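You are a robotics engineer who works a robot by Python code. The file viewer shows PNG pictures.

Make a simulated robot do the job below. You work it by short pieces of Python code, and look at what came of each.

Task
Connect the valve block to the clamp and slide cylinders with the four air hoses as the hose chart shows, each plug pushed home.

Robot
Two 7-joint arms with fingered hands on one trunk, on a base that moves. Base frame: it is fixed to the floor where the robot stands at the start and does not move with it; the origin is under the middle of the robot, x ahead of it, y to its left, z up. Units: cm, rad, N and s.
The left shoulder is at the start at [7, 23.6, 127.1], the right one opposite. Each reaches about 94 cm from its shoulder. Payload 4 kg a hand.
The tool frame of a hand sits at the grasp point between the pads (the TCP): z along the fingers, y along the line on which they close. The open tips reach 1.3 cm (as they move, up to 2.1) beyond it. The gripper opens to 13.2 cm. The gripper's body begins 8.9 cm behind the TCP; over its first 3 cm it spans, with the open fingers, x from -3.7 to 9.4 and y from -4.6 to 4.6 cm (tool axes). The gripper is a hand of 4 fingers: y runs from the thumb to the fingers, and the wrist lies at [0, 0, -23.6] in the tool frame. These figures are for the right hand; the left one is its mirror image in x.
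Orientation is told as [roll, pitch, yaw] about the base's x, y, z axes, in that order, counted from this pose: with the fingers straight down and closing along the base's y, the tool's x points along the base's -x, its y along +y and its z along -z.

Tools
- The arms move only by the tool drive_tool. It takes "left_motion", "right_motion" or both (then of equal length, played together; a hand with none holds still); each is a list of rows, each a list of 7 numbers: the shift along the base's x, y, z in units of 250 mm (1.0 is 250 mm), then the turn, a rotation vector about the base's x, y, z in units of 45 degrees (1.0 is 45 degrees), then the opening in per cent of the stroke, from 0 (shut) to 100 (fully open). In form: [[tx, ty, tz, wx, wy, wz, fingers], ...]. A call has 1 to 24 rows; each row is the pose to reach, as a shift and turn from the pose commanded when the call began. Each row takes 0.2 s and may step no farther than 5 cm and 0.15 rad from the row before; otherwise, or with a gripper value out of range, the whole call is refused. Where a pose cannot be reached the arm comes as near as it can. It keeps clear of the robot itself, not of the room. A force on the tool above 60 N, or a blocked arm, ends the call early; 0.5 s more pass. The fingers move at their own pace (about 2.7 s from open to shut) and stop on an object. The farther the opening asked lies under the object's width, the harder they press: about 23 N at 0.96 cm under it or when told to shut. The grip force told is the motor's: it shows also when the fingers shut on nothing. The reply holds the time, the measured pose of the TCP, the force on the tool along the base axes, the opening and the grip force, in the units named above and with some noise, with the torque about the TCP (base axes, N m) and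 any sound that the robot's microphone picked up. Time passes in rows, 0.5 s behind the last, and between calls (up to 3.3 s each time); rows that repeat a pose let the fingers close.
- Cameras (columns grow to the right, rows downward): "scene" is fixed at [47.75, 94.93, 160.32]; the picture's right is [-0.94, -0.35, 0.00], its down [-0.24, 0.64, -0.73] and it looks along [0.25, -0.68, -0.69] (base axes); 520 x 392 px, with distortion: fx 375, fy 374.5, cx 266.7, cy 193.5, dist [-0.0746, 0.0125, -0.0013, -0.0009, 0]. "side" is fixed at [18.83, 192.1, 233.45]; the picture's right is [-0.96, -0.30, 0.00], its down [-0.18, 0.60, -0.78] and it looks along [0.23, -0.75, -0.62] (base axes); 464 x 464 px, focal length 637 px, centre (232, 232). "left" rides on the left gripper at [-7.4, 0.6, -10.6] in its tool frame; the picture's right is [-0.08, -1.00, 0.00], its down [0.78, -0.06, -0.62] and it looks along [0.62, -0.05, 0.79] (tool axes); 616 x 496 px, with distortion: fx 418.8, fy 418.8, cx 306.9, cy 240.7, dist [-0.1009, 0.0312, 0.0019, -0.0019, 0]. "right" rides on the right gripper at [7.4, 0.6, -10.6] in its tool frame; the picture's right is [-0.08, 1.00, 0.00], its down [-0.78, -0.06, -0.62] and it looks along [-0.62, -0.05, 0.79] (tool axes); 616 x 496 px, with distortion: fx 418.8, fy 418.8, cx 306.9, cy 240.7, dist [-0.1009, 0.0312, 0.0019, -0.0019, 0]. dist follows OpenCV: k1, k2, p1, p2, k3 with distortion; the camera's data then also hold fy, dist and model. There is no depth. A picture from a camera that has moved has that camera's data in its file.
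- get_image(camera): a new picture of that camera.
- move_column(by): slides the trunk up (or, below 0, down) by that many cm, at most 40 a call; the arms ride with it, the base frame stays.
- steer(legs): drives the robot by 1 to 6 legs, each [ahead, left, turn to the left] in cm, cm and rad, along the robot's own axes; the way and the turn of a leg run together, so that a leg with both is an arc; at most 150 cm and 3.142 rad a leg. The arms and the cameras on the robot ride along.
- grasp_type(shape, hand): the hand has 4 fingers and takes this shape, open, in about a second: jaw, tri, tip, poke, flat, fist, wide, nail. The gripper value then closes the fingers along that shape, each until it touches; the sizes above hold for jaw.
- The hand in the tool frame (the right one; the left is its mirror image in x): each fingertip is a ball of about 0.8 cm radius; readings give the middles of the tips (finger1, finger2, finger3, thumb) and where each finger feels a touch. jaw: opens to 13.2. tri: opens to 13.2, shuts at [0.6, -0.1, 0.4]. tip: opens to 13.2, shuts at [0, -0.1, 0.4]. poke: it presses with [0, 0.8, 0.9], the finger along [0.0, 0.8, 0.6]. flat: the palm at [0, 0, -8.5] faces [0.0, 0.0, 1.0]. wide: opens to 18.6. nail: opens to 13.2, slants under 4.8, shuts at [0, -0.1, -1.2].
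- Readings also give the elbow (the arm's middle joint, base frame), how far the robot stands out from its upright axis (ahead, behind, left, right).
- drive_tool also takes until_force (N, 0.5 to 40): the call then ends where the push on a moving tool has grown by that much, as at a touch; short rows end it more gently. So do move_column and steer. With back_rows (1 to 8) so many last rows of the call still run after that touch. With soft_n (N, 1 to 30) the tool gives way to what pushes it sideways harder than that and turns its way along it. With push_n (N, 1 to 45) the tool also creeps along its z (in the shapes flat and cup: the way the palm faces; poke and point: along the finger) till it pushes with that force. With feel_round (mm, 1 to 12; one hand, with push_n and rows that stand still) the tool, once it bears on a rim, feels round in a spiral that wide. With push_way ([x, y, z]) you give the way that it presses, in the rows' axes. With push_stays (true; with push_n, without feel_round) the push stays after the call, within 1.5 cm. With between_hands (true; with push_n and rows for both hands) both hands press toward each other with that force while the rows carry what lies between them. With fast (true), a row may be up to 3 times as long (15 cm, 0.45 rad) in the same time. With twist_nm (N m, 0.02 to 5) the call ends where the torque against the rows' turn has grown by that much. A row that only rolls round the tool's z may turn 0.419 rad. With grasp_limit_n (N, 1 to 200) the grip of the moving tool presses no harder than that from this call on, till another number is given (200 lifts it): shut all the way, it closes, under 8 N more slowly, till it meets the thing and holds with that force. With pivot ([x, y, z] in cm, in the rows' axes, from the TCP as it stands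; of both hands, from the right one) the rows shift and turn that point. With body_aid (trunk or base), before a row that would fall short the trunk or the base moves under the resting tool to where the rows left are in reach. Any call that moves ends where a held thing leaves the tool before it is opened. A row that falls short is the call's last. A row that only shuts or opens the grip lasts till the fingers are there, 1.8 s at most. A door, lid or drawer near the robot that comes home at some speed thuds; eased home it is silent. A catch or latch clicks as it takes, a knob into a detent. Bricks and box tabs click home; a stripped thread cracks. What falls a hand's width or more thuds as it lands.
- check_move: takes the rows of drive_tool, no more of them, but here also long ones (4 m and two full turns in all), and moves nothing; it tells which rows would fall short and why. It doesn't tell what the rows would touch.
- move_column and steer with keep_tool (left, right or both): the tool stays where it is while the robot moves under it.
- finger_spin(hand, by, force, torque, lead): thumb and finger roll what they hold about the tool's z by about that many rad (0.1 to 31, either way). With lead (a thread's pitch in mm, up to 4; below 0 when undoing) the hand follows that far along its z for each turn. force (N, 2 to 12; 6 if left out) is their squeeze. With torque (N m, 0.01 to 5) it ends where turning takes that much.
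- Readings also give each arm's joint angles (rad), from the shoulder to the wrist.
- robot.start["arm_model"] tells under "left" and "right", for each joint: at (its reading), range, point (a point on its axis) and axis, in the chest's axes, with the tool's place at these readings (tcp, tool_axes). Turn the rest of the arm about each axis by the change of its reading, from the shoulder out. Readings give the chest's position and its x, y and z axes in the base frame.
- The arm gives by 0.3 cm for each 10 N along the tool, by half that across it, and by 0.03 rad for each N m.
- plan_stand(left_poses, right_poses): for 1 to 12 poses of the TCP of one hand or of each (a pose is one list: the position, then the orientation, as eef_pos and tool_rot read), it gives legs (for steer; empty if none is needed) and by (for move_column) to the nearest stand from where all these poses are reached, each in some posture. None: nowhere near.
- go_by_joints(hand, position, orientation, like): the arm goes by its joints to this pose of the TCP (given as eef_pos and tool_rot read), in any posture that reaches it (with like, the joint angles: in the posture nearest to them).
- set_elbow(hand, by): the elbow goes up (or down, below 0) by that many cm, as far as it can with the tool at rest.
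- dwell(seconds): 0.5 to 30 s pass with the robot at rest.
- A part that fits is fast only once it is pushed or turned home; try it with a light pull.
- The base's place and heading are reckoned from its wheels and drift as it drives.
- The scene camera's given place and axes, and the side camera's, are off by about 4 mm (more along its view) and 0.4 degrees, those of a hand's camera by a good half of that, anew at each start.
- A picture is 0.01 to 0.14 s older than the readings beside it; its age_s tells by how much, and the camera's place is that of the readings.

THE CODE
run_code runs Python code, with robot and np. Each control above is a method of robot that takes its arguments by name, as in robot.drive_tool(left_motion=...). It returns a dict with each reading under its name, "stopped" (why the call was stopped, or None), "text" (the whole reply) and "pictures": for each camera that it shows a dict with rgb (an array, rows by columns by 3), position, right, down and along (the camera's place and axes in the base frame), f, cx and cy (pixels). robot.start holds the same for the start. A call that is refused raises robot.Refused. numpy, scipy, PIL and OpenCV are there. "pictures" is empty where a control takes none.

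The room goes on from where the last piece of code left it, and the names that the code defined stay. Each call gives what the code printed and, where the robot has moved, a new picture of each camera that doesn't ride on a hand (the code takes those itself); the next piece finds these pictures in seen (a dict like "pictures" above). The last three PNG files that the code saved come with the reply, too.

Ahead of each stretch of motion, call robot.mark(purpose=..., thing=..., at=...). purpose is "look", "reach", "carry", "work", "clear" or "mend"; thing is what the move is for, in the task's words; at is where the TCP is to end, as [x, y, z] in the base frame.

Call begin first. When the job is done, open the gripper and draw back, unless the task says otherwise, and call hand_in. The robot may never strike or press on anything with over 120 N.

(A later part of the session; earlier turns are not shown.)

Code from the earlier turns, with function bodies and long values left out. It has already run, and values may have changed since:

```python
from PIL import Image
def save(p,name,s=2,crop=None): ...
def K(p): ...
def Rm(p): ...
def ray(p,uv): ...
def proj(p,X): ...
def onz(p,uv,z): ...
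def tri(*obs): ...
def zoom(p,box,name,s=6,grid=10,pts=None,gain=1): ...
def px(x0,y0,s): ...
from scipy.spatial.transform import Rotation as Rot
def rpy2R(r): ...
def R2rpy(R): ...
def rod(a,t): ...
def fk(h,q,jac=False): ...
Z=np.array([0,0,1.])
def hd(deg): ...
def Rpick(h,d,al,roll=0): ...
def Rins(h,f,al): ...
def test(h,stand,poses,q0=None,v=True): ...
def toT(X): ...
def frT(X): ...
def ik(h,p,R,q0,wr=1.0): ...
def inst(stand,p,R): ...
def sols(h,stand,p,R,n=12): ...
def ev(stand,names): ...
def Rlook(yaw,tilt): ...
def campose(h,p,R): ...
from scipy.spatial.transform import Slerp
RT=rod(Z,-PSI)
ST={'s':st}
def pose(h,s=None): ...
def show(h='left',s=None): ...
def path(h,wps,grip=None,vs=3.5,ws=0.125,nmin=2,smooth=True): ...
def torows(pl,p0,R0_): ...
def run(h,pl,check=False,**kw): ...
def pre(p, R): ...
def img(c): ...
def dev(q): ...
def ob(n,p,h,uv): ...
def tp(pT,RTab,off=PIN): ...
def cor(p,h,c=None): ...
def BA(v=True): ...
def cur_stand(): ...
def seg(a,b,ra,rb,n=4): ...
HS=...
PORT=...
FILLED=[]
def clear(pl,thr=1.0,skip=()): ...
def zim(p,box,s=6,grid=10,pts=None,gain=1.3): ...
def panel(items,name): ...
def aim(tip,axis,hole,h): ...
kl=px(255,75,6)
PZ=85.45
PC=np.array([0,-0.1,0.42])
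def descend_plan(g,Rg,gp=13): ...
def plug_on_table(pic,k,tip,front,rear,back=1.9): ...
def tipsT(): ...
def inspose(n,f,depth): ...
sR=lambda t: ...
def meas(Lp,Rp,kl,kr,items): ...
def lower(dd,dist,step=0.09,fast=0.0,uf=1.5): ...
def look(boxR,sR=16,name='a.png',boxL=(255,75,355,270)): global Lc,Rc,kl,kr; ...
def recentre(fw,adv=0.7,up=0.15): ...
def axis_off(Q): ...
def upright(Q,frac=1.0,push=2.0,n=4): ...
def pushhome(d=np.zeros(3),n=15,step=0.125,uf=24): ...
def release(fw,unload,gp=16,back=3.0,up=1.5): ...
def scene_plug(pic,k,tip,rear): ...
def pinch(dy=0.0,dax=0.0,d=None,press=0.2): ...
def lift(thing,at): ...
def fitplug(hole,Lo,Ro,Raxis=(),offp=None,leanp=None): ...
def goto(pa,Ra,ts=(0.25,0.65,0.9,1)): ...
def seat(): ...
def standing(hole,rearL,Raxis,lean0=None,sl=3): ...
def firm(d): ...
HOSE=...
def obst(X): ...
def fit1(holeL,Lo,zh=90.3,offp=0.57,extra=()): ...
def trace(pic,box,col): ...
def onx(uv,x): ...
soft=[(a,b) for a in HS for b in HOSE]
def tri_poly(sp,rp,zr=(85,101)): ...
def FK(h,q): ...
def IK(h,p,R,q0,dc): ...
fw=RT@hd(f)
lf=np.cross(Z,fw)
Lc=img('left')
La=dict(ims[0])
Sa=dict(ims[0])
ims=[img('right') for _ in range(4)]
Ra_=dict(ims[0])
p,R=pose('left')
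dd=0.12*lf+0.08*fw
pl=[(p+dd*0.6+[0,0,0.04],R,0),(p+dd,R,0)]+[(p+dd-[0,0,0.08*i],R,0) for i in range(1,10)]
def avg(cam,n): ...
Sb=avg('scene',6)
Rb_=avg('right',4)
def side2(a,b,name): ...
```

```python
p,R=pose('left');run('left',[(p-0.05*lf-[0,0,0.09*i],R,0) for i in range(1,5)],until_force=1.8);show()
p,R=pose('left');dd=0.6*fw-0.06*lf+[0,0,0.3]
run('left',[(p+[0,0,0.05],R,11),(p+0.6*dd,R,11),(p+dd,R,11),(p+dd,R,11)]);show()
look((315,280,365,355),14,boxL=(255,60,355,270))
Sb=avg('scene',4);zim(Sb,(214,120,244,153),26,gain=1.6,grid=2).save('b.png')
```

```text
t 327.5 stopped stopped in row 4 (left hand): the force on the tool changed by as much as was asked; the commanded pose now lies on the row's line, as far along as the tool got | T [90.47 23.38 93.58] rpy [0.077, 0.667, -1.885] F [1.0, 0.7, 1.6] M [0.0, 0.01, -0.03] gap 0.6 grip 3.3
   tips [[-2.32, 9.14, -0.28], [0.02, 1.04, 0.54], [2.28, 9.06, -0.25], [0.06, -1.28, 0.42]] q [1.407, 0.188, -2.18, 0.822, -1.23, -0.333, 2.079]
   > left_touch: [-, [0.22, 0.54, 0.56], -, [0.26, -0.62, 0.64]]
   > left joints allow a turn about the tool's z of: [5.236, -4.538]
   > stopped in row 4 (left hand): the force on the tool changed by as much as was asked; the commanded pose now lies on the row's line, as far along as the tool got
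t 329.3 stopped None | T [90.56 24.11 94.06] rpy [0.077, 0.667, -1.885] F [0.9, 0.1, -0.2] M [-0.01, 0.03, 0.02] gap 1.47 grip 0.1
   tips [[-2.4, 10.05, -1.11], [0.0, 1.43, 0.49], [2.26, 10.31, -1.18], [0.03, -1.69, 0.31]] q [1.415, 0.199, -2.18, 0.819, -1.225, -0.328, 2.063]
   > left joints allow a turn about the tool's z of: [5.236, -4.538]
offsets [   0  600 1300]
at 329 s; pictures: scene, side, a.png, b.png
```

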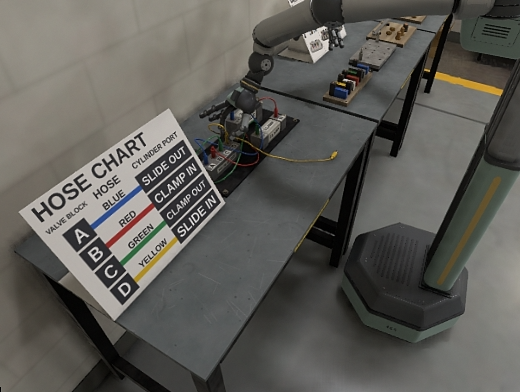

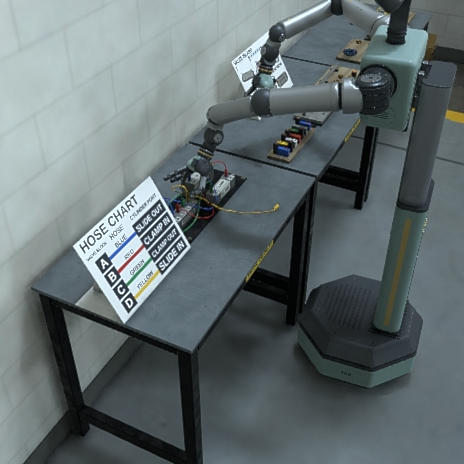

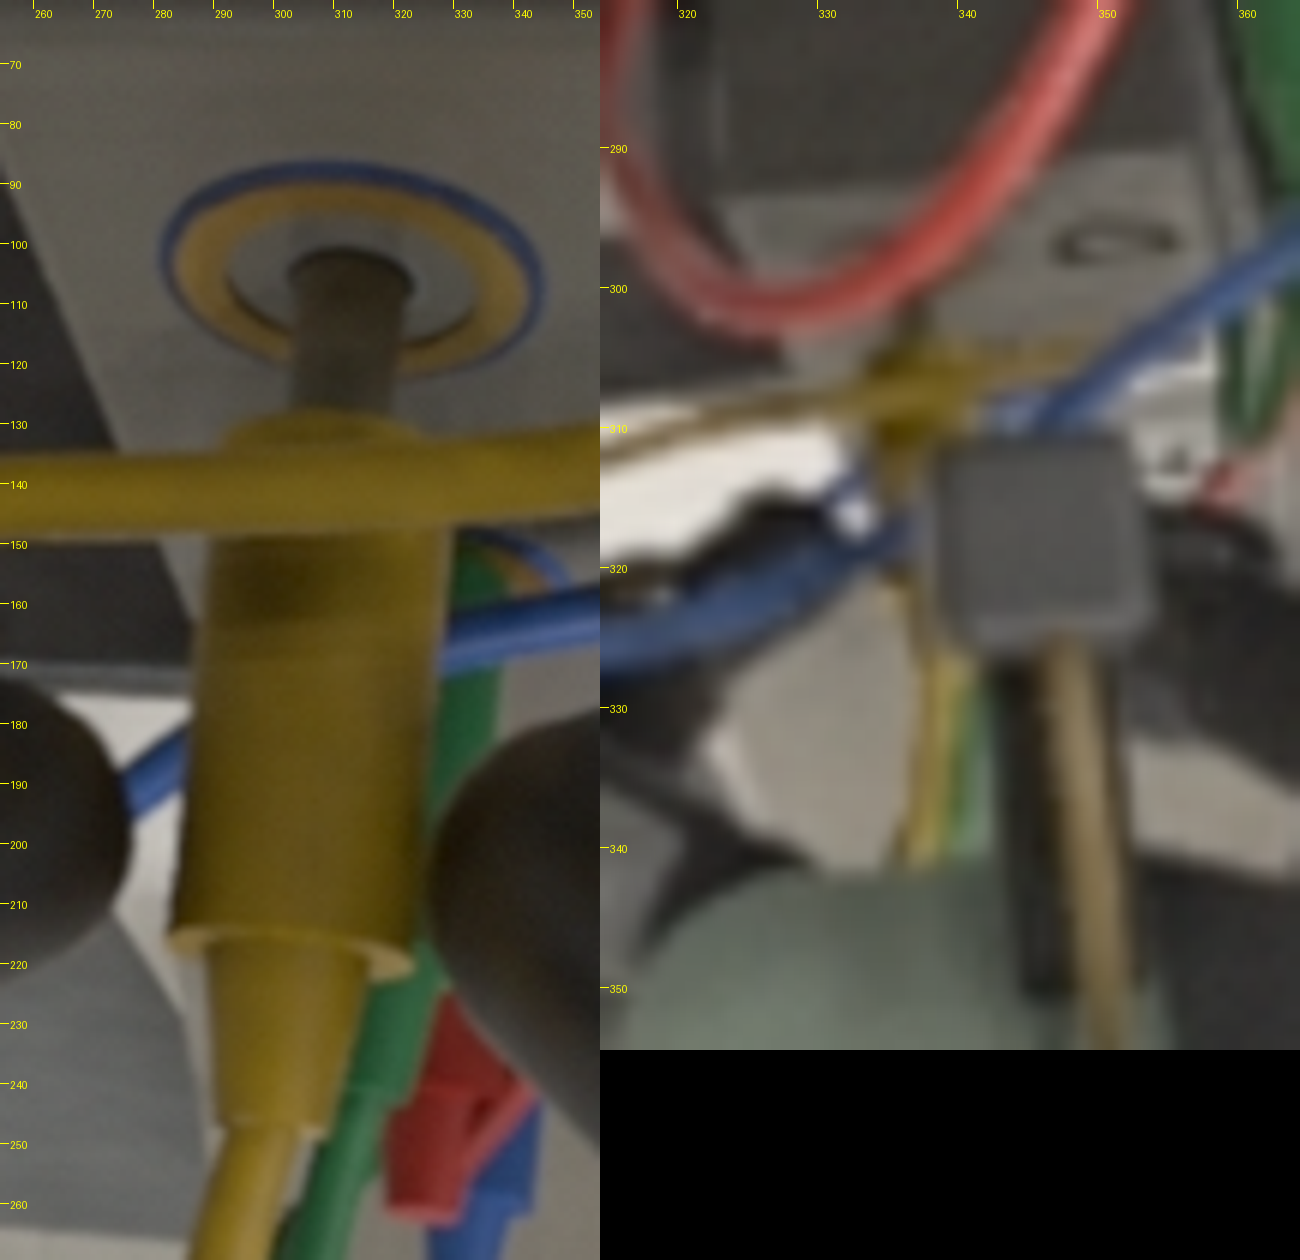

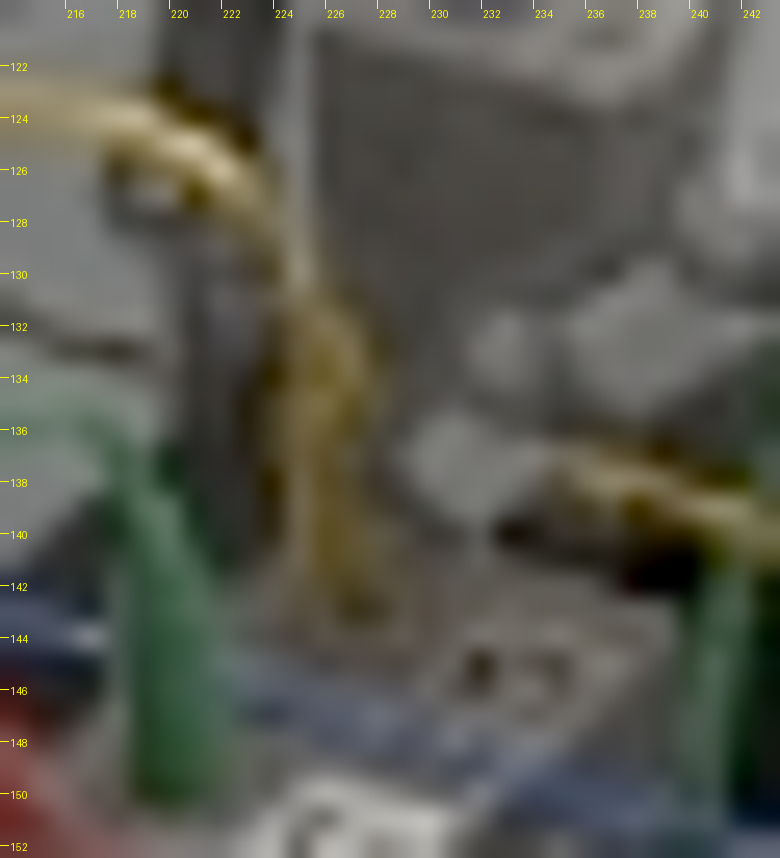

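```python
cl=cor(Lc,'left');p,R=pose('left');o=np.array(cl['position']);al=np.array(cl['along'])
def atdepth(uv,dep): X=onz(cl,uv,80);v=X-o;return o+v*dep/(v@al)
Hh=atdepth(kl(351,276),13.85)
cand=[atdepth(kl(290,953),dep) for dep in np.arange(12.5,14.5,0.02)]
Rr=min(cand,key=lambda X:abs(np.degrees(np.arcsin((X-Hh)@fw/np.linalg.norm(X-Hh)))-4.5))
Q={'hole':Hh,'rear':Rr};print(toT(Hh),np.linalg.norm(Rr-Hh));off,back=axis_off(Q);print('lat',off@lf,'lat lean',np.degrees((Rr-Hh)@lf/3.7))
```

```text
[90.88 24.68 90.14] 3.8868492199047333
lean [-0.29  4.71] to axis [ 0.17  0.57 -0.05] fwd 0.59 pinch height 3.53
lat -0.056013614671394645 lat lean 1.2424047825651077
at 329 s; pictures: none, as the robot has not moved
```

```python
k_=3.72/np.linalg.norm(Rr-Hh);Q={'hole':o+(Hh-o)*k_,'rear':o+(Rr-o)*k_};print(toT(Q['hole']));off,back=axis_off(Q)
firm(0.0*fw+0.06*lf-[0,0,0.2])
pl=upright(Q,0.6,n=2)
p1,R1,_=pl[-1];rad=RT@hd(25)
pl+=[(p1-0.25*rad*min(1,i/6)-[0,0,0.14*i],R1,0) for i in range(1,16)]
p=pose('left')[0]
run('left',pl,until_force=25);show();print('went',toT(pose('left')[0]-p))
look((315,280,365,355),14,boxL=(255,60,355,270))
```

```text
[90.78 24.16 90.47]
lean [-0.29  4.71] to axis [ 0.07  0.03 -0.  ] fwd 0.04 pinch height 3.2
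t 331.5 stopped None | T [90.62 24.07 93.64] rpy [0.077, 0.667, -1.885] F [0.8, 0.1, 0.1] M [-0.02, -0.01, -0.01] gap 0.94 grip 20.5
   tips [[-2.31, 8.34, 0.14], [-0.08, 1.09, 0.54], [2.29, 8.27, 0.14], [-0.03, -1.31, 0.26]] q [1.408, 0.197, -2.182, 0.815, -1.222, -0.332, 2.063]
   > left_mean force: [0.36, -0.16, -0.02]
   > left_touch: [-, [0.0, 0.57, 0.44], -, [0.01, -0.74, 0.36]]
   > right_mean force: [0.01, -0.02, 0.02]
   > left joints allow a turn about the tool's z of: [5.236, -4.538]
t 335.2 stopped None | T [90.52 23.96 92.46] rpy [0.07, 0.724, -1.884] F [1.8, 1.2, 20.5] M [0.03, -0.03, 0.0] gap 1.04 grip 20.4
   tips [[-2.28, 7.83, 0.31], [-0.08, 1.09, 0.54], [2.32, 7.85, 0.32], [-0.04, -1.24, 0.19]] q [1.342, 0.119, -2.204, 0.674, -1.215, -0.346, 2.035]
   > left_touch: [-, [0.01, 0.69, 0.42], -, [0.1, -0.62, 0.16]]
   > left joints allow a turn about the tool's z of: [5.236, -4.538]
   > heard: snap
went [-0.1  -0.11 -1.18]
offsets [   0  600 1300]
at 335 s; pictures: scene, side, a.png
```

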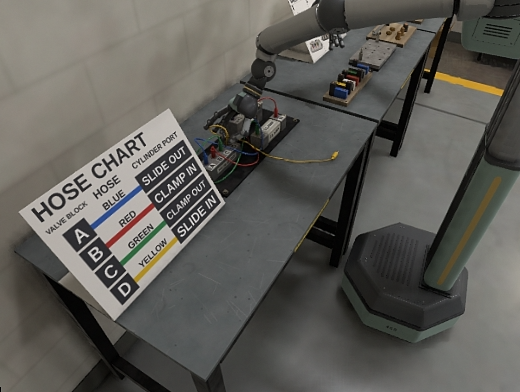

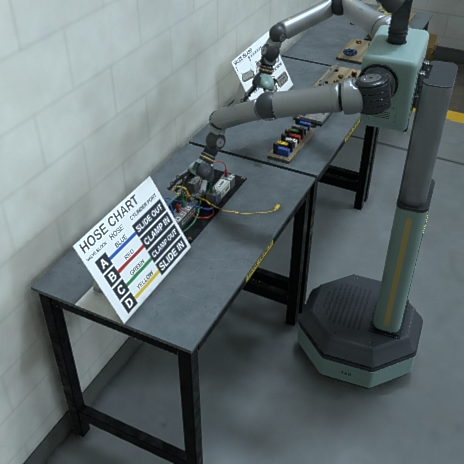

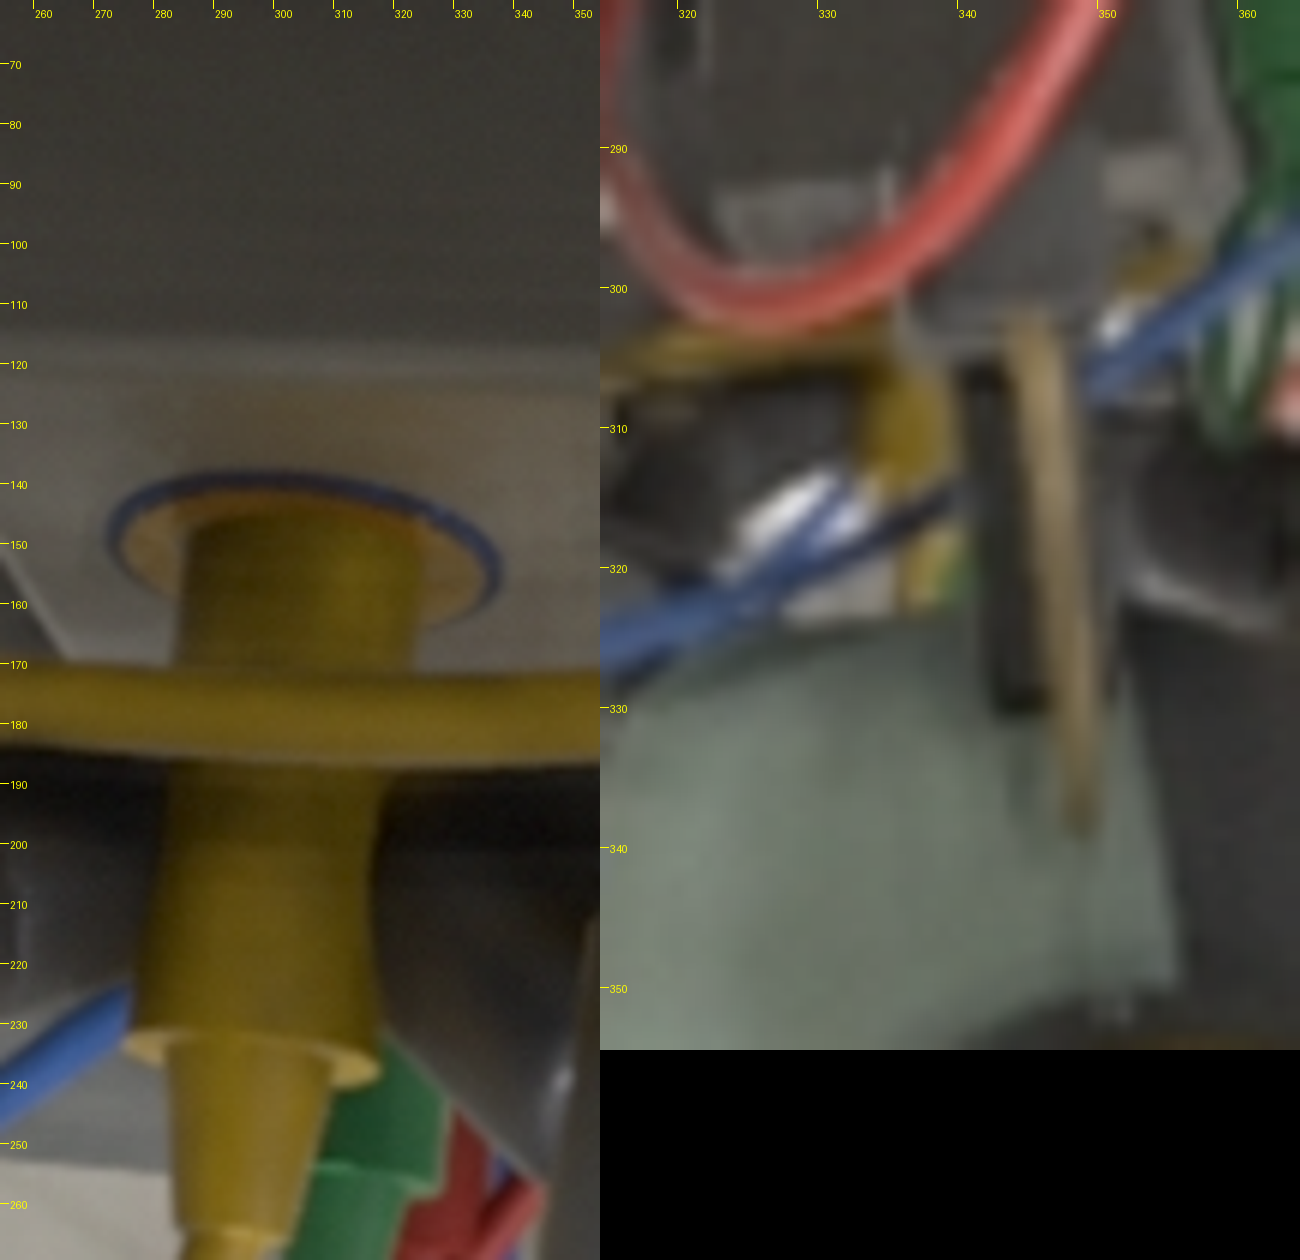

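```python
FILLED.append('D')
p,R=pose('left');robot.mark(purpose='clear',thing='yellow plug pushed home in port D',at=(p-2.5*fw+[0,0,10]).tolist())
q=p+[0,0,1.0]
run('left',[(p+[0,0,0.6],R,0),(q,R,0),(q,R,16)]+[(q,R,16)]*3)
if ST['s']['left_finger_gap']<1.5: run('left',[(pose('left')[0],pose('left')[1],16)]*2)
p,R=pose('left')
pl=[(p-b*fw+[0,0,z],R,16) for b,z in ((0.1,0.7),(0.4,1.9),(0.7,3.4),(1.2,5.2),(1.8,7.0),(2.3,8.5),(2.5,9.2))]
clear(pl,0.8,skip=soft+[(a,'plugD') for a in HS])
run('left',pl,until_force=8);show()
Lc=img('left');zim(Lc,(0,0,616,496),2,grid=50).save('a.png')
S=avg('scene',3);zim(S,(170,70,370,230),5).save('b.png')
Rc=img('right');zim(Rc,(240,130,616,430),3).save('c.png')
```

```text
clearance< 0.8 {}
t 342.0 stopped None | T [ 89.67  21.25 101.63] rpy [0.059, 0.712, -1.892] F [-0.3, -0.1, 0.3] M [0.0, 0.02, -0.02] gap 2.04 grip 0.0
   tips [[-2.29, 10.17, -1.2], [0.04, 1.89, 0.5], [2.34, 10.22, -1.19], [0.02, -1.99, 0.26]] q [1.552, 0.216, -2.122, 1.028, -1.435, -0.363, 2.194]
   > left joints allow a turn about the tool's z of: [5.236, -0.873]
at 342 s; pictures: scene, side, a.png, b.png, c.png
```

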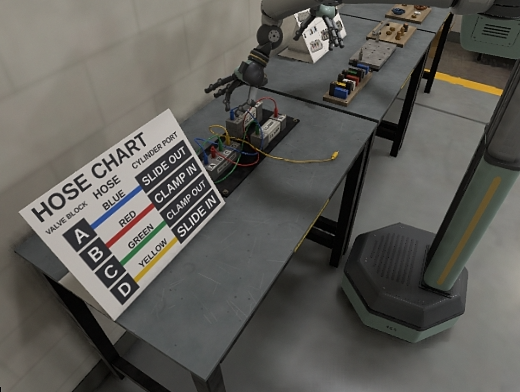

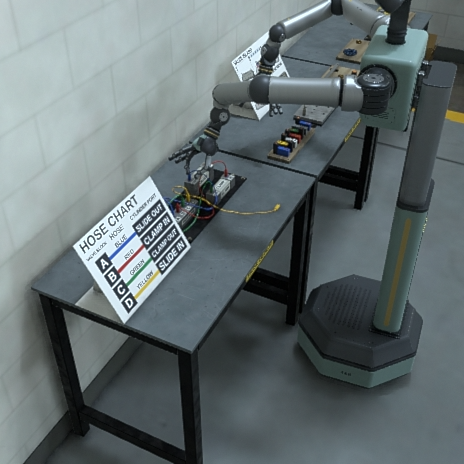

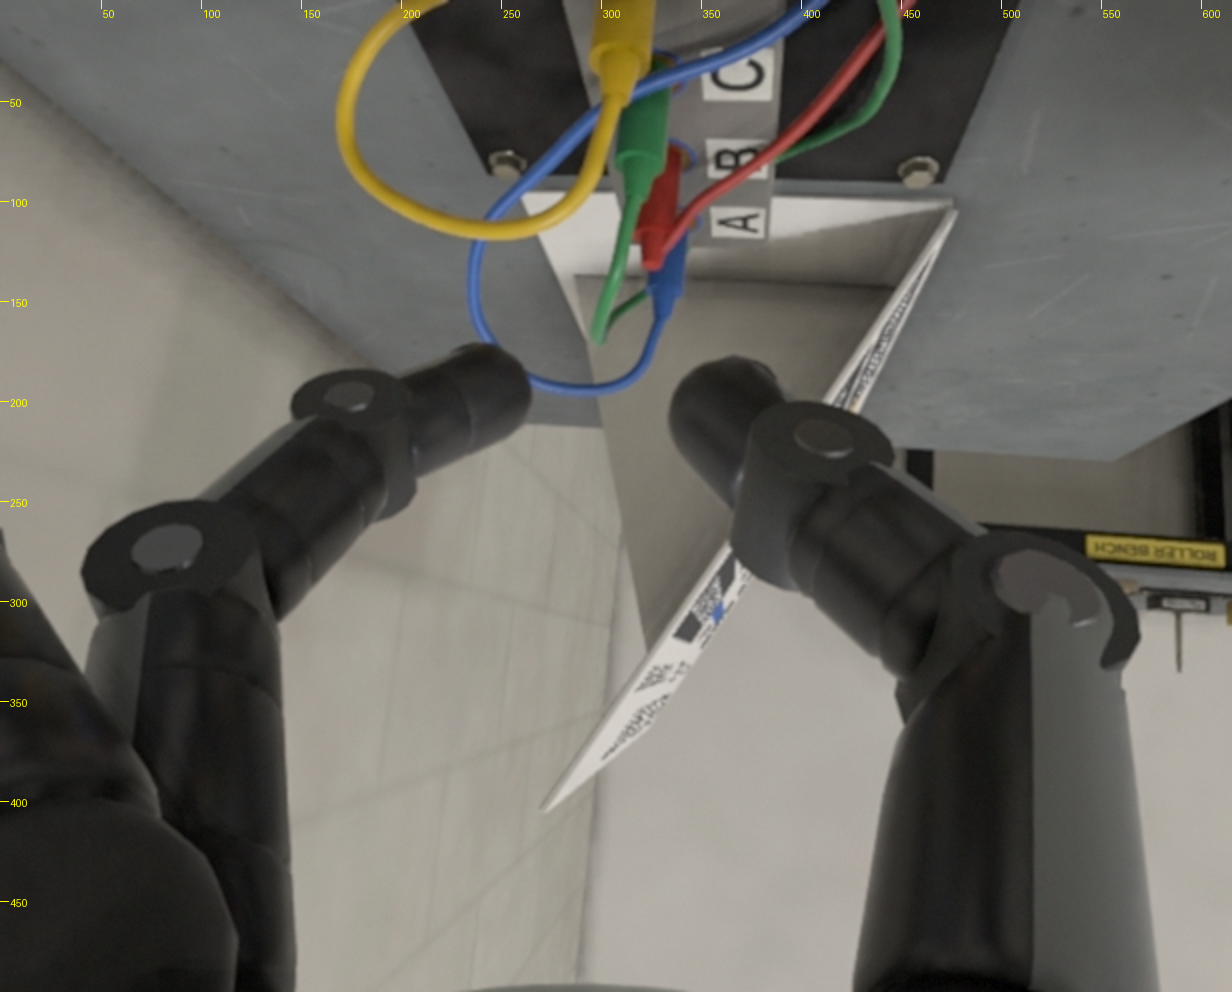

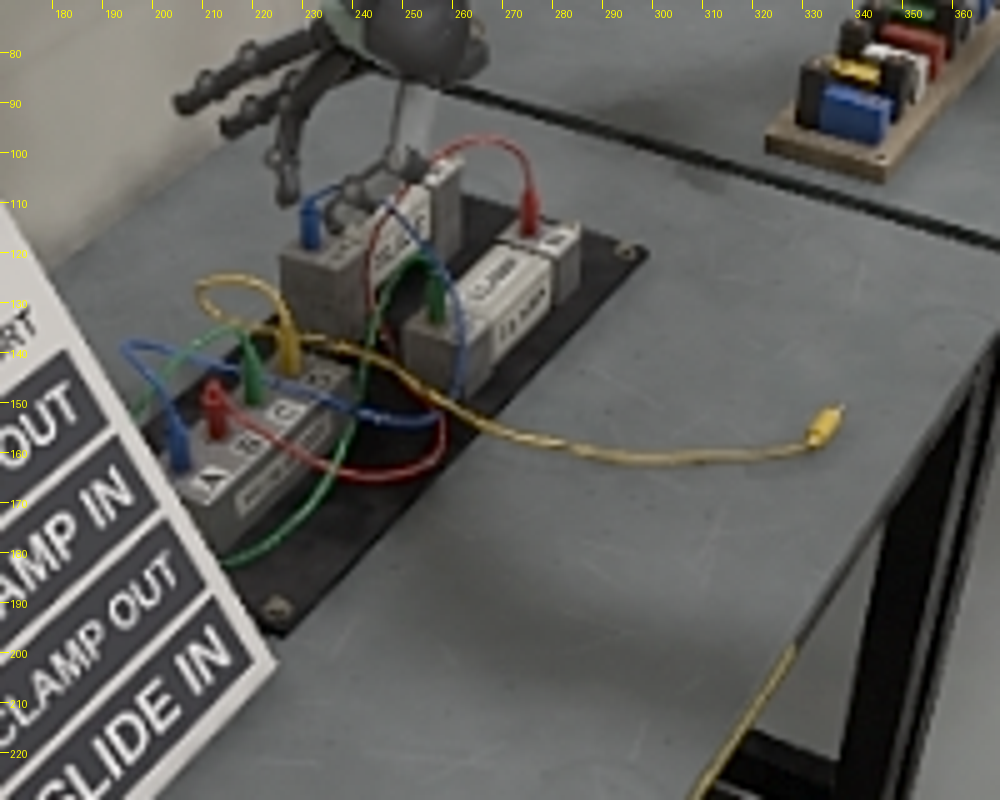

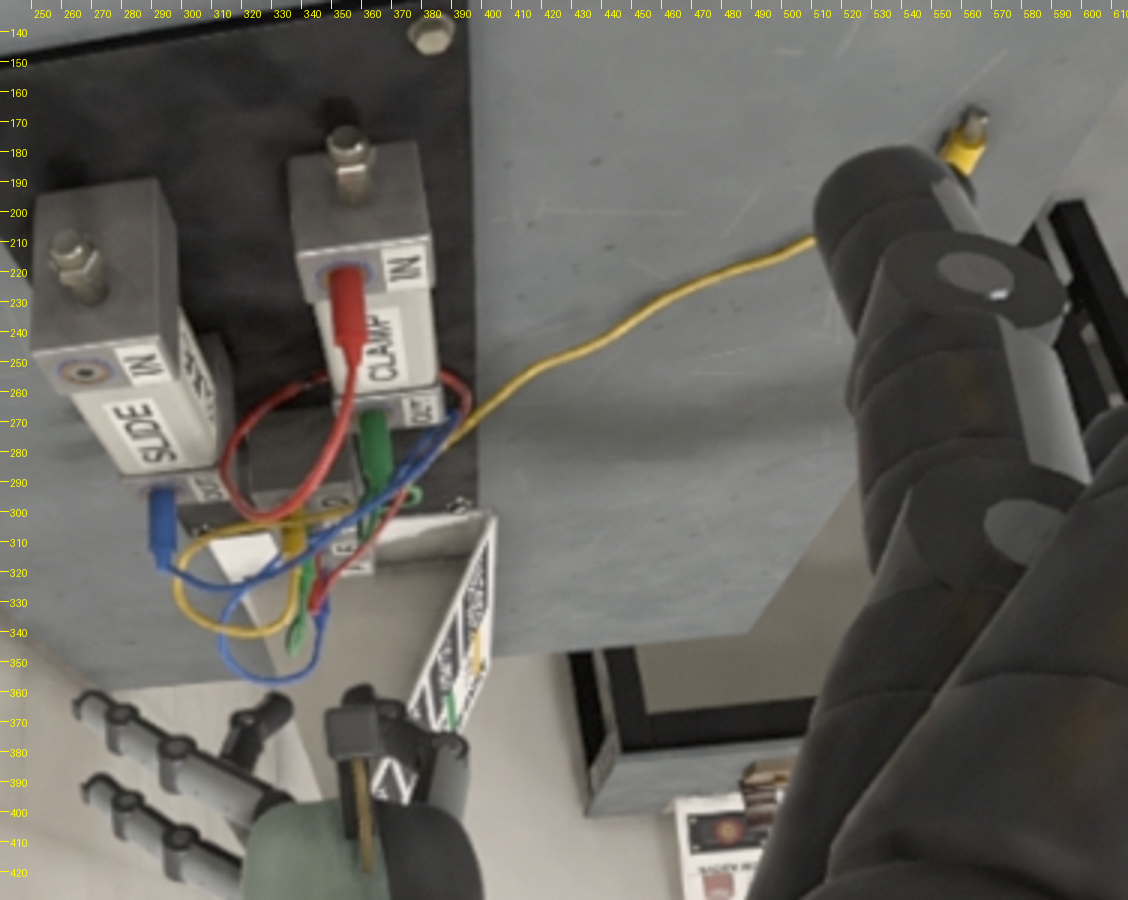

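```python
g,d=scene_plug(S,px(170,70,5),(843,407),(815,439))
cr=cor(Rc,'right');kr=px(240,130,3);t_=toT(onz(cr,kr(979,117),PZ));f_=toT(onz(cr,kr(968,146),PZ));print(t_,f_)
ts=trace(S,(262,148,328,170),'y');cs=cor(S,'scene');YH=np.array([toT(onz(cs,uv,85.2)) for uv in ts[::4]]);print(YH)
HOSE['yellowhose']=np.vstack([[[90.7,24.1,94.5],[92,25,97],[95.5,25.5,96.5],[96.5,24.5,94],[93.5,23.5,92.5],[88,22.4,92.2],[83.5,21.3,89.4]],YH])
d=hd(-88);g=t_-3.35*d;g[2]=86.1;print(g)
Rg=Rpick('left',d,52,2.4);ph,Rh=tp(g+[0,0,3.3],Rg,PC)
p0,R0=pose('left');sl=Slerp([0,1],Rot.from_matrix([R0,Rh]))
pl=path('left',[(frT([83,20,103]),sR(0.14)),(frT([71,14,101]),sR(0.58)),(frT([62.5,9,94.5]),sR(0.92)),(ph,Rh)],grip=14,vs=3.4,ws=0.125)
print(len(pl));clear(pl+descend_plan(g,Rg)[4:5],1.5);r=run('left',pl+descend_plan(g,Rg)[4:5],check=True)
```

```text
[60.81  4.44 85.45] [61.1   8.52 85.45] -94.1 [61.04  7.73 86.1 ]
[61.12  4.06 85.45] [60.93  5.96 85.45]
[[82.47 16.96 85.2 ]
 [79.21 17.39 85.2 ]
 [76.42 17.07 85.2 ]
 [73.75 16.61 85.2 ]
 [71.19 16.   85.2 ]
 [68.9  14.89 85.2 ]
 [66.8  13.38 85.2 ]
 [64.56 12.13 85.2 ]
 [62.52 10.44 85.2 ]]
[61.   7.4 86.1]
15
clearance< 1.5 {('finger', 'table'): (0.75, 15), ('thumb', 'table'): (0.61, 15), ('idleN', 'table'): (-0.24, 15)}
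every row is in reach
left fingertips at the last pose, as now bent (base frame): [[71.7, -4.1, 89.6], [63.6, -3.0, 86.4], [72.2, -1.3, 86.0], [59.7, -2.3, 86.4]]
at 342 s; pictures: scene, side
```

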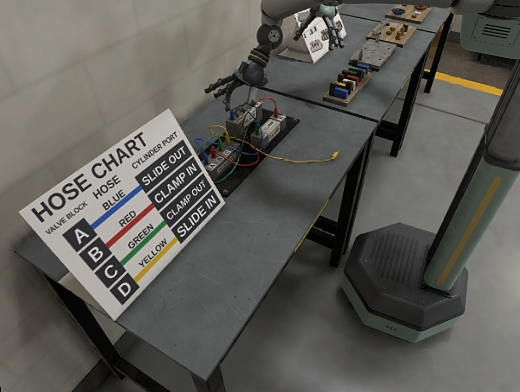

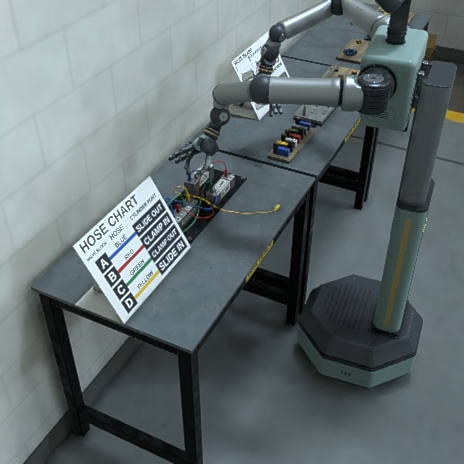

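```python
d=hd(-90);Rg=Rpick('left',d,52,2.4);ph,Rh=tp(g+[0,0,3.3],Rg,PC)
p0,R0=pose('left');sl=Slerp([0,1],Rot.from_matrix([R0,Rh]))
pl=path('left',[(frT([83,20,103]),sR(0.14)),(frT([71,14,101]),sR(0.58)),(frT([62.5,9,94.5]),sR(0.92)),(ph,Rh)],grip=14,vs=3.4,ws=0.125)
robot.mark(purpose='reach',thing='yellow hose, second plug',at=tp(g,Rg,PC)[0].tolist())
run('left',pl);show();tipsT()
Lp=img('left');zim(Lp,(250,140,370,300),6).save('a.png');zim(Lp,(0,0,616,496),2,grid=50).save('b.png')
```

```text
t 346.0 stopped None | T [61.26  7.68 89.83] rpy [0.068, -0.908, -1.79] F [0.3, 0.3, 0.7] M [0.0, 0.02, -0.03] gap 1.94 grip 0.0
   tips [[-2.3, 10.1, -1.11], [-0.03, 1.67, 0.5], [2.32, 10.25, -1.29], [-0.01, -1.94, 0.3]] q [1.119, 1.129, -2.016, 1.703, -0.342, 0.541, 1.995]
   > left joints allow a turn about the tool's z of: [5.061, -1.047]
[[71.25, 7.14, 92.75], [62.94, 7.26, 89.62], [71.55, 10.12, 89.22], [59.33, 7.43, 89.57]]
at 346 s; pictures: scene, side, a.png, b.png
```

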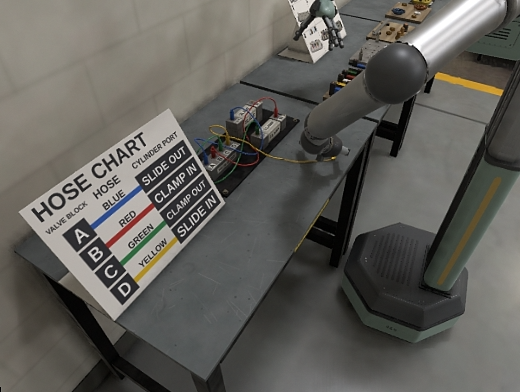

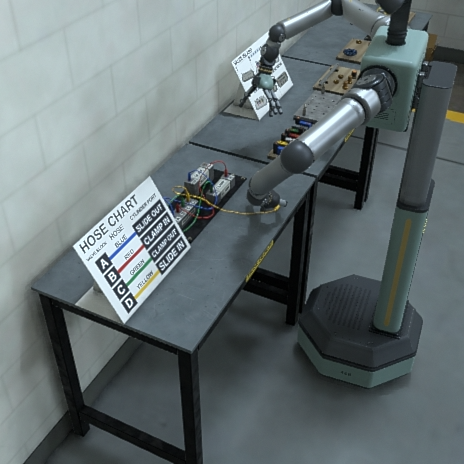

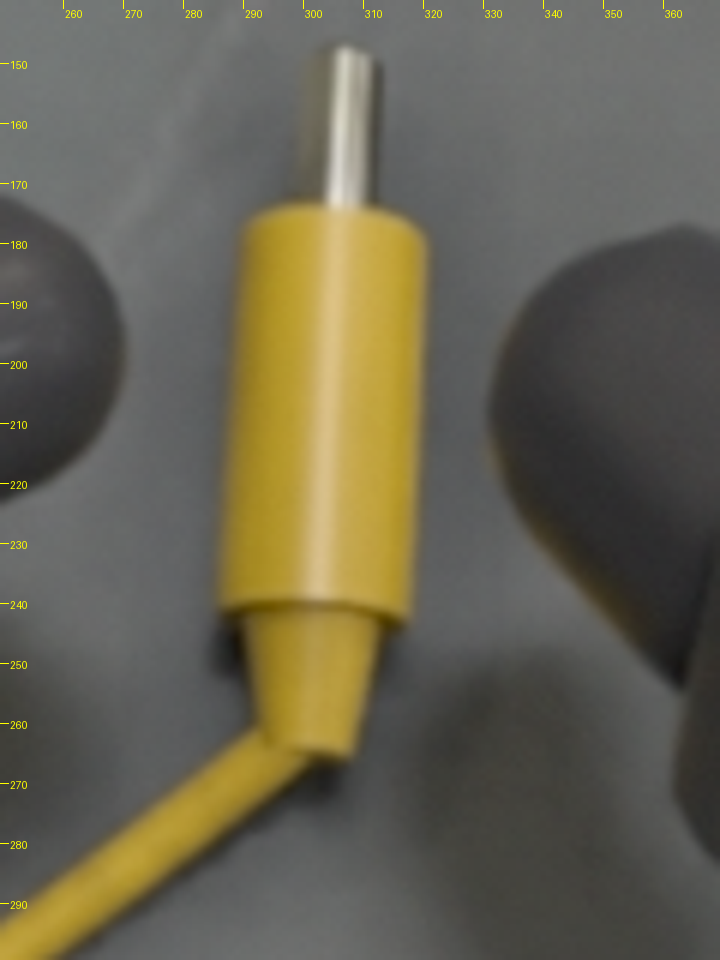

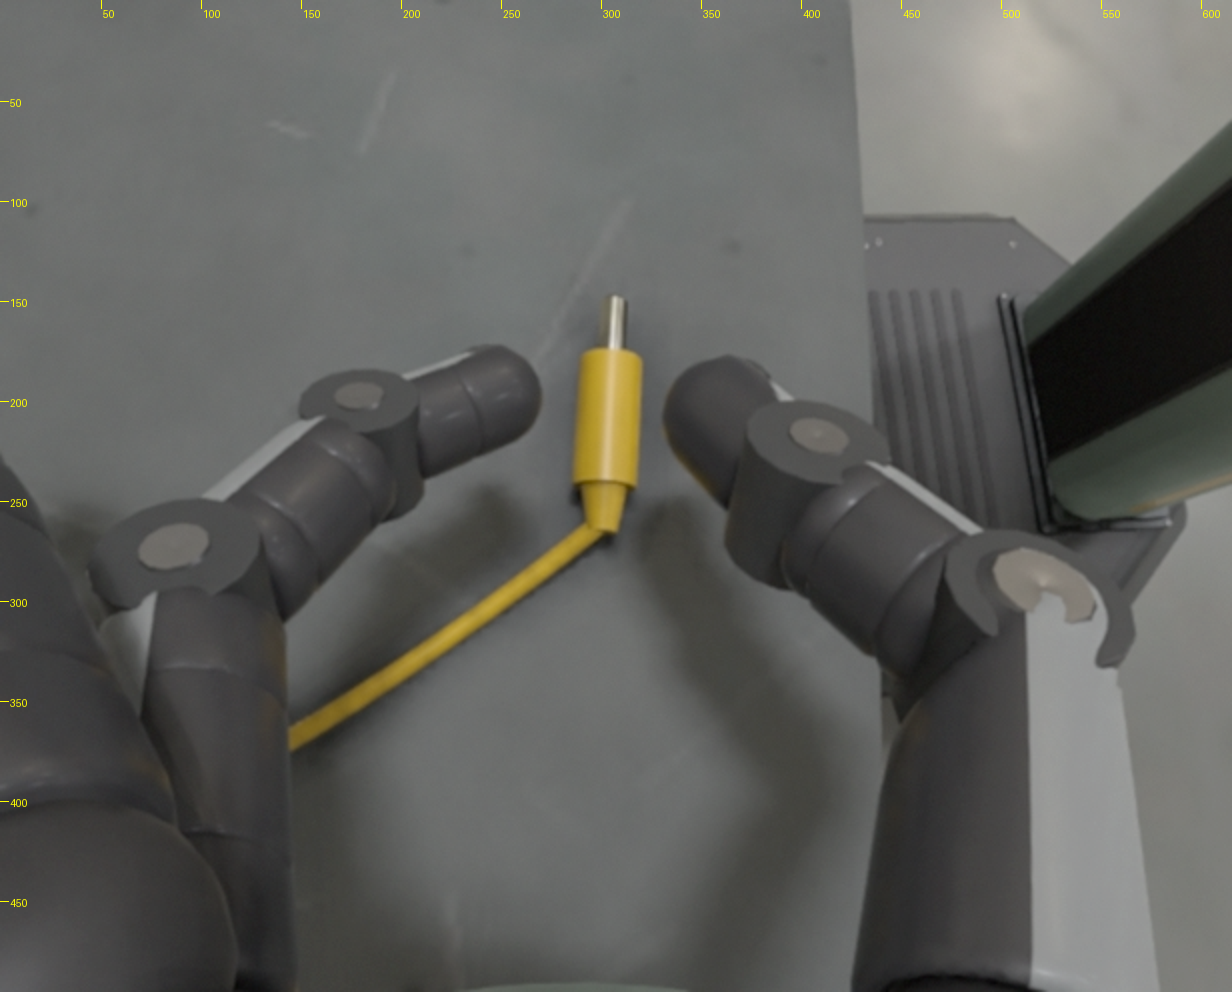

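```python
g,d=plug_on_table(Lp,px(250,140,6),(343,53),(335,226),(314,621),back=2.0)
Rg=Rpick('left',d,52,2.4)
g2=g-0.15*np.r_[Rg[:2,1],0]+0.05*d
run('left',descend_plan(g2,Rg),until_force=5);show();tipsT()
Lp=img('left');zim(Lp,(200,100,420,300),5).save('a.png')
```

```text
tip [61.36  3.53 85.45] front [61.36  4.86 85.45] rear [61.36  7.67 85.45] len 4.14 ang -90.0 g [61.36  6.89 86.1 ]
t 348.8 stopped stopped in row 10 (left hand): the force on the tool changed by as much as was asked; the commanded pose now lies on the row's line, as far along as the tool got | T [61.35  7.18 86.43] rpy [0.066, -0.909, -1.789] F [-0.3, -0.5, 0.5] M [0.02, 0.01, -0.04] gap 1.82 grip 0.0
   tips [[-2.3, 10.1, -1.11], [0.02, 1.65, 0.49], [2.32, 10.25, -1.29], [-0.01, -1.78, 0.29]] q [1.04, 1.059, -2.005, 1.607, -0.291, 0.555, 1.981]
   > left_touch: [-, -, -, [0.59, -2.14, 1.41]]
   > left joints allow a turn about the tool's z of: [5.236, -1.222]
   > stopped in row 10 (left hand): the force on the tool changed by as much as was asked; the commanded pose now lies on the row's line, as far along as the tool got
[[71.34, 6.65, 89.33], [63.01, 6.81, 86.18], [71.63, 9.62, 85.81], [59.57, 6.95, 86.19]]
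at 349 s; pictures: scene, side, a.png
```

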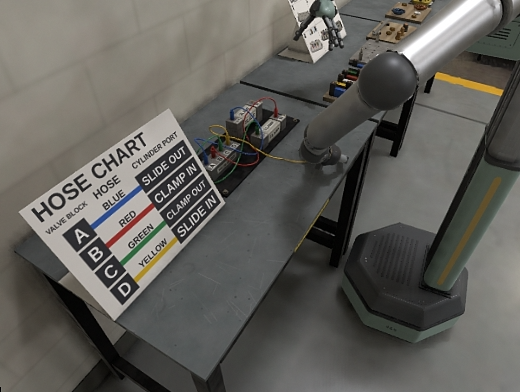

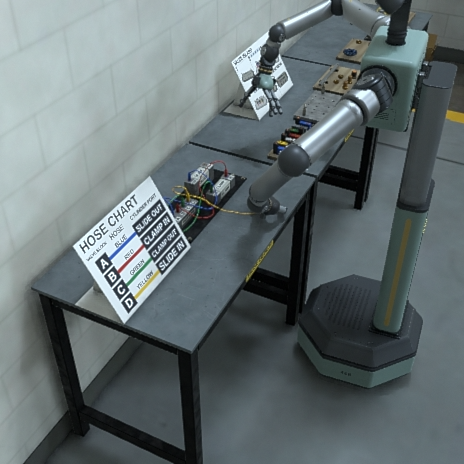

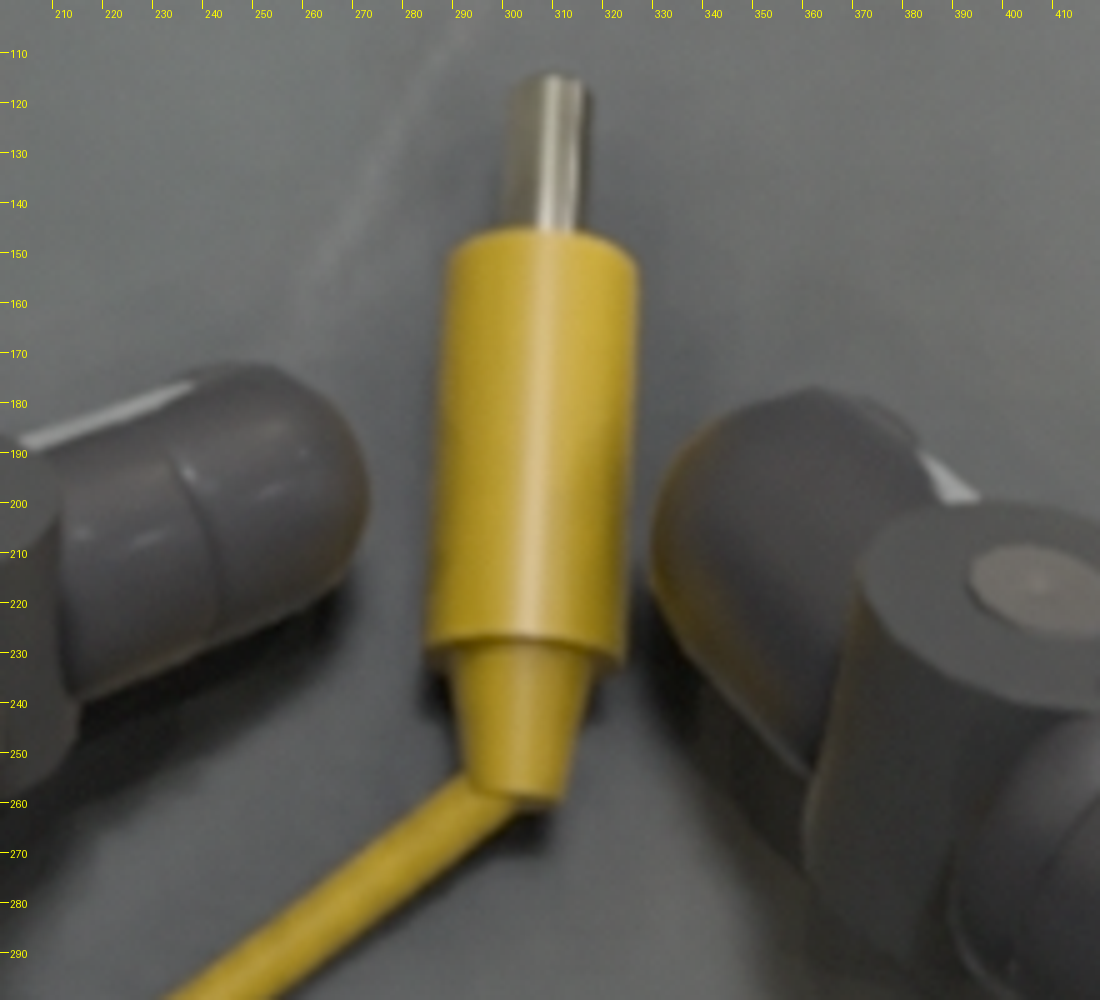

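```python
p0,R0=pose('left');y=R0[:,1].copy();y[2]=0
sh=-0.1*y;R1=RT@Rpick('left',d,52,1.6);pd=p0+sh+[0,0,-0.35]
run('left',[(p0+sh,R1,13),(pd,R1,13)]+[(pd,R1,0)]*3,grasp_limit_n=5);show();tipsT()
if ST['s']['left_finger_gap']>0.45:
    lift('yellow hose plug to SLIDE IN',PORT['SI']+[0,0,3.5])
Lp=img('left');zim(Lp,(200,100,420,300),5).save('a.png')
```

```text
t 351.0 stopped None | T [61.46  7.5  86.44] rpy [0.069, -0.903, -1.791] F [0.5, 0.5, 7.5] M [0.02, -0.46, 0.05] gap 0.66 grip 5.4
   tips [[-2.35, 8.47, -0.03], [-0.08, 1.06, 0.46], [2.22, 9.78, -0.85], [0.0, -1.44, 0.44]] q [1.042, 1.061, -2.004, 1.606, -0.295, 0.552, 1.979]
   > left_mean force: [-0.41, 0.52, 8.38]
   > left_touch: [-, [0.2, 0.39, 0.58], [2.75, 9.78, -0.53], [0.46, -1.09, 0.87]]
   > right_mean force: [-0.2, 0.07, 0.26]
   > left joints allow a turn about the tool's z of: [5.236, -1.222]
[[69.84, 6.06, 88.67], [62.52, 7.08, 86.26], [71.28, 9.53, 85.64], [60.03, 7.15, 86.11]]
t 352.4 stopped None | T [61.23  7.38 88.65] rpy [0.045, -0.9, -1.769] F [-1.0, -0.7, -0.3] M [-0.02, 0.04, 0.0] gap 0.68 grip 2.8
   tips [[-2.32, 8.79, -0.18], [-0.08, 1.06, 0.46], [2.33, 8.94, -0.17], [0.0, -1.44, 0.44]] q [1.082, 1.103, -1.99, 1.674, -0.349, 0.534, 1.997]
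   > left_touch: [-, [0.24, 0.43, 0.77], -, [0.28, -0.68, 0.6]]
   > left joints allow a turn about the tool's z of: [5.236, -1.047]
at 352 s; pictures: scene, side, a.png
```

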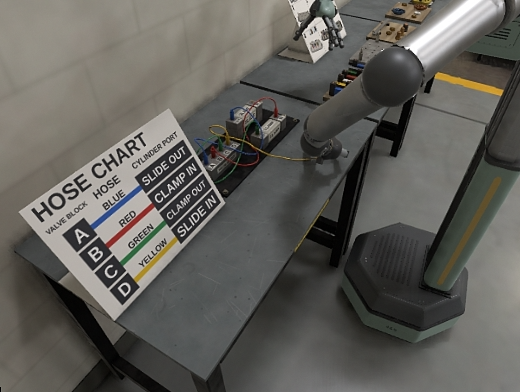

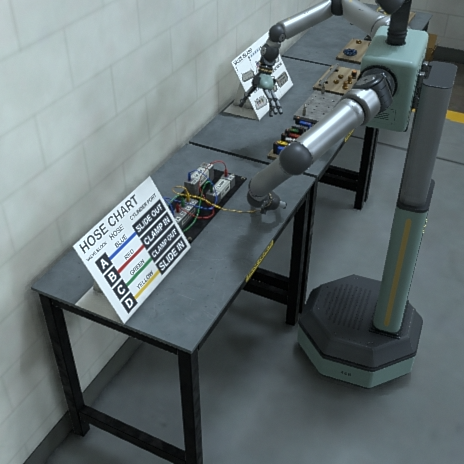

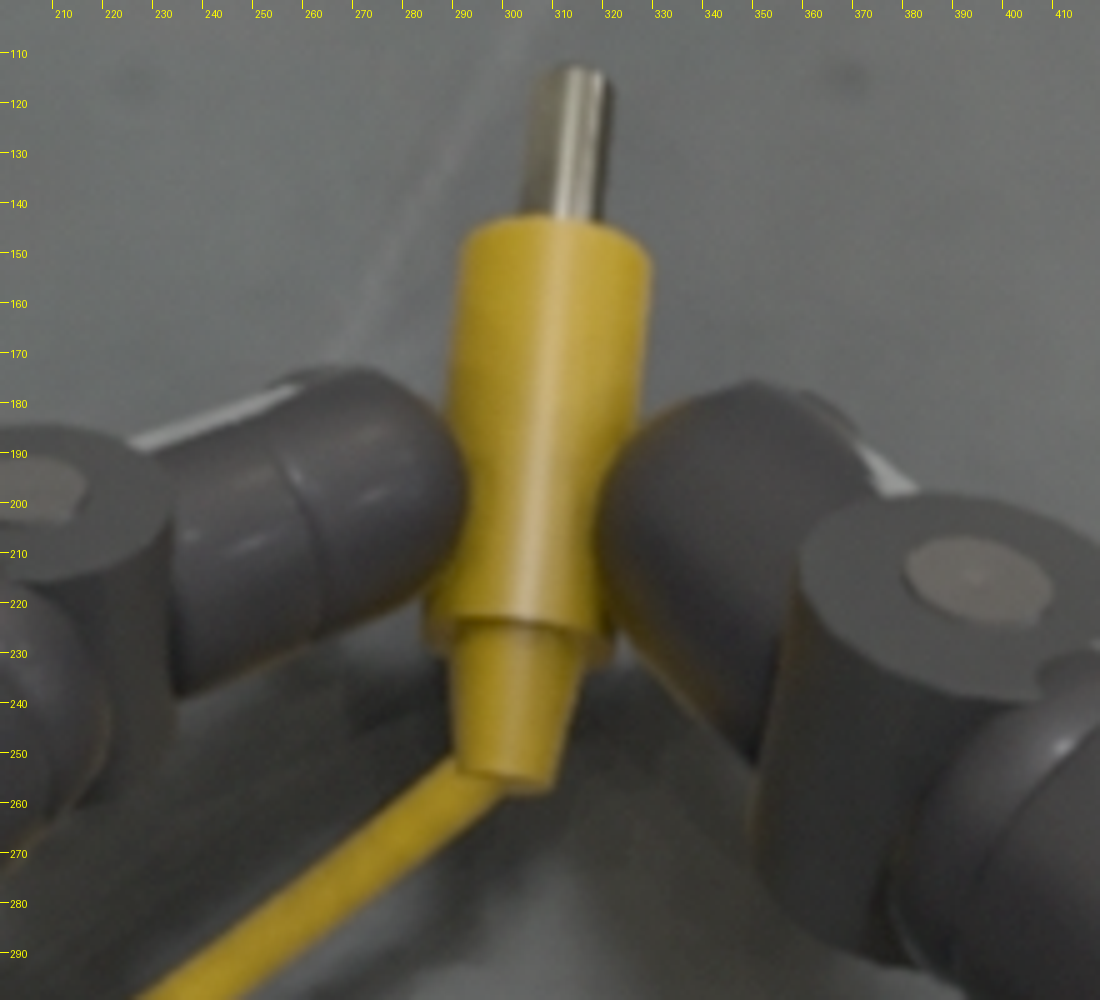

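```python
PORT['SI']=np.array([95.55,1.98,92.9]);oR=toT(np.array(cor(img('right'),'right')['position']));print(oR)
def segd(a,b,X): v=b-a;t=np.clip((X-a)@v/(v@v),0,1);return np.linalg.norm(X-a-t[:,None]*v,axis=1)
RH=np.vstack([np.linspace(HOSE['redhose'][i],HOSE['redhose'][i+1],10) for i in range(7)])
for f_ in (-50,-43,-36,-28,-20):
    o=[]
    for dep in (-1.3,0.3):
        p_,R_=inspose('SI',f_,dep);pT=toT(p_);RT_=RT.T@R_;X=np.array([pT+RT_@c for n in ('idleC','idleN','finger') for c,r in HS[n]]);rr=np.array([r for n in ('idleC','idleN','finger') for c,r in HS[n]])
        o+=[(segd(oR,PORT['SI']+[0,0,0.5],X)-rr).min(),segd(pT+RT_@[-7.4,0.6,-10.6],PORT['SI'],RH).min()]
    print(f_,np.round(o,2),end=' ');clear([inspose('SI',f_,1.3)+(0,),inspose('SI',f_,0.3)+(0,)],1.0,skip=[(a,'yellowhose') for a in HS])
f=-36;fw=RT@hd(f);lf=np.cross(Z,fw)
pi_,Ri=inspose('SI',f,-1.4)
p0,R0=pose('left');Rm1=RT@Rins('left',hd(40),72)
sl=Slerp([0,1],Rot.from_matrix([R0,Rm1]))
wps=[(frT([63.5,7,94]),sR(0.25)),(frT([71,5,100.5]),Rm1),(frT([81,2.5,103]),RT@Rins('left',hd(0),56)),(pi_+frT([-3,0,5]),RT@Rins('left',hd(-30),50)),(pi_+frT([-0.3,0,2.3]),Ri),(pi_,Ri)]
pl=path('left',wps,grip=0,vs=2.3,ws=0.11)
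print(len(pl),toT(pi_));clear(pl,1.5,skip=[(a,'yellowhose') for a in HS]);r=run('left',pl+[(pi_-[0,0,4],Ri,0)],check=True)
pr,Rr_=pose('right');print([toT(pr+Rr_@np.array(t)) for t in ST['s']['right_fingertips']])
```

```text
[ 84.09 -37.1  113.96]
-50 [2.59 1.13 1.29 0.64] clearance< 1.0 {('idleC', 'redhose'): (0.2, 0)}
-43 [2.51 0.79 1.2  0.31] clearance< 1.0 {('idleC', 'redhose'): (0.53, 0)}
-36 [1.98 0.47 1.1  0.09] clearance< 1.0 {}
-28 [0.96 0.37 0.33 0.25] clearance< 1.0 {}
-20 [ 0.48  0.33 -0.73  0.27] clearance< 1.0 {}
29 [94.81  2.52 97.84]
clearance< 1.5 {}
every row is in reach
left fingertips at the last pose, as now bent (base frame): [[86.3, -18.0, 92.4], [93.4, -14.1, 93.4], [88.7, -20.6, 95.4], [95.2, -12.3, 93.5]]
[array([ 75.42, -27.33, 107.29]), array([ 78.67, -24.87, 106.52]), array([ 76.11, -23.11, 108.98]), array([ 93.52, -26.72, 106.58])]
at 352 s; pictures: scene, side
```

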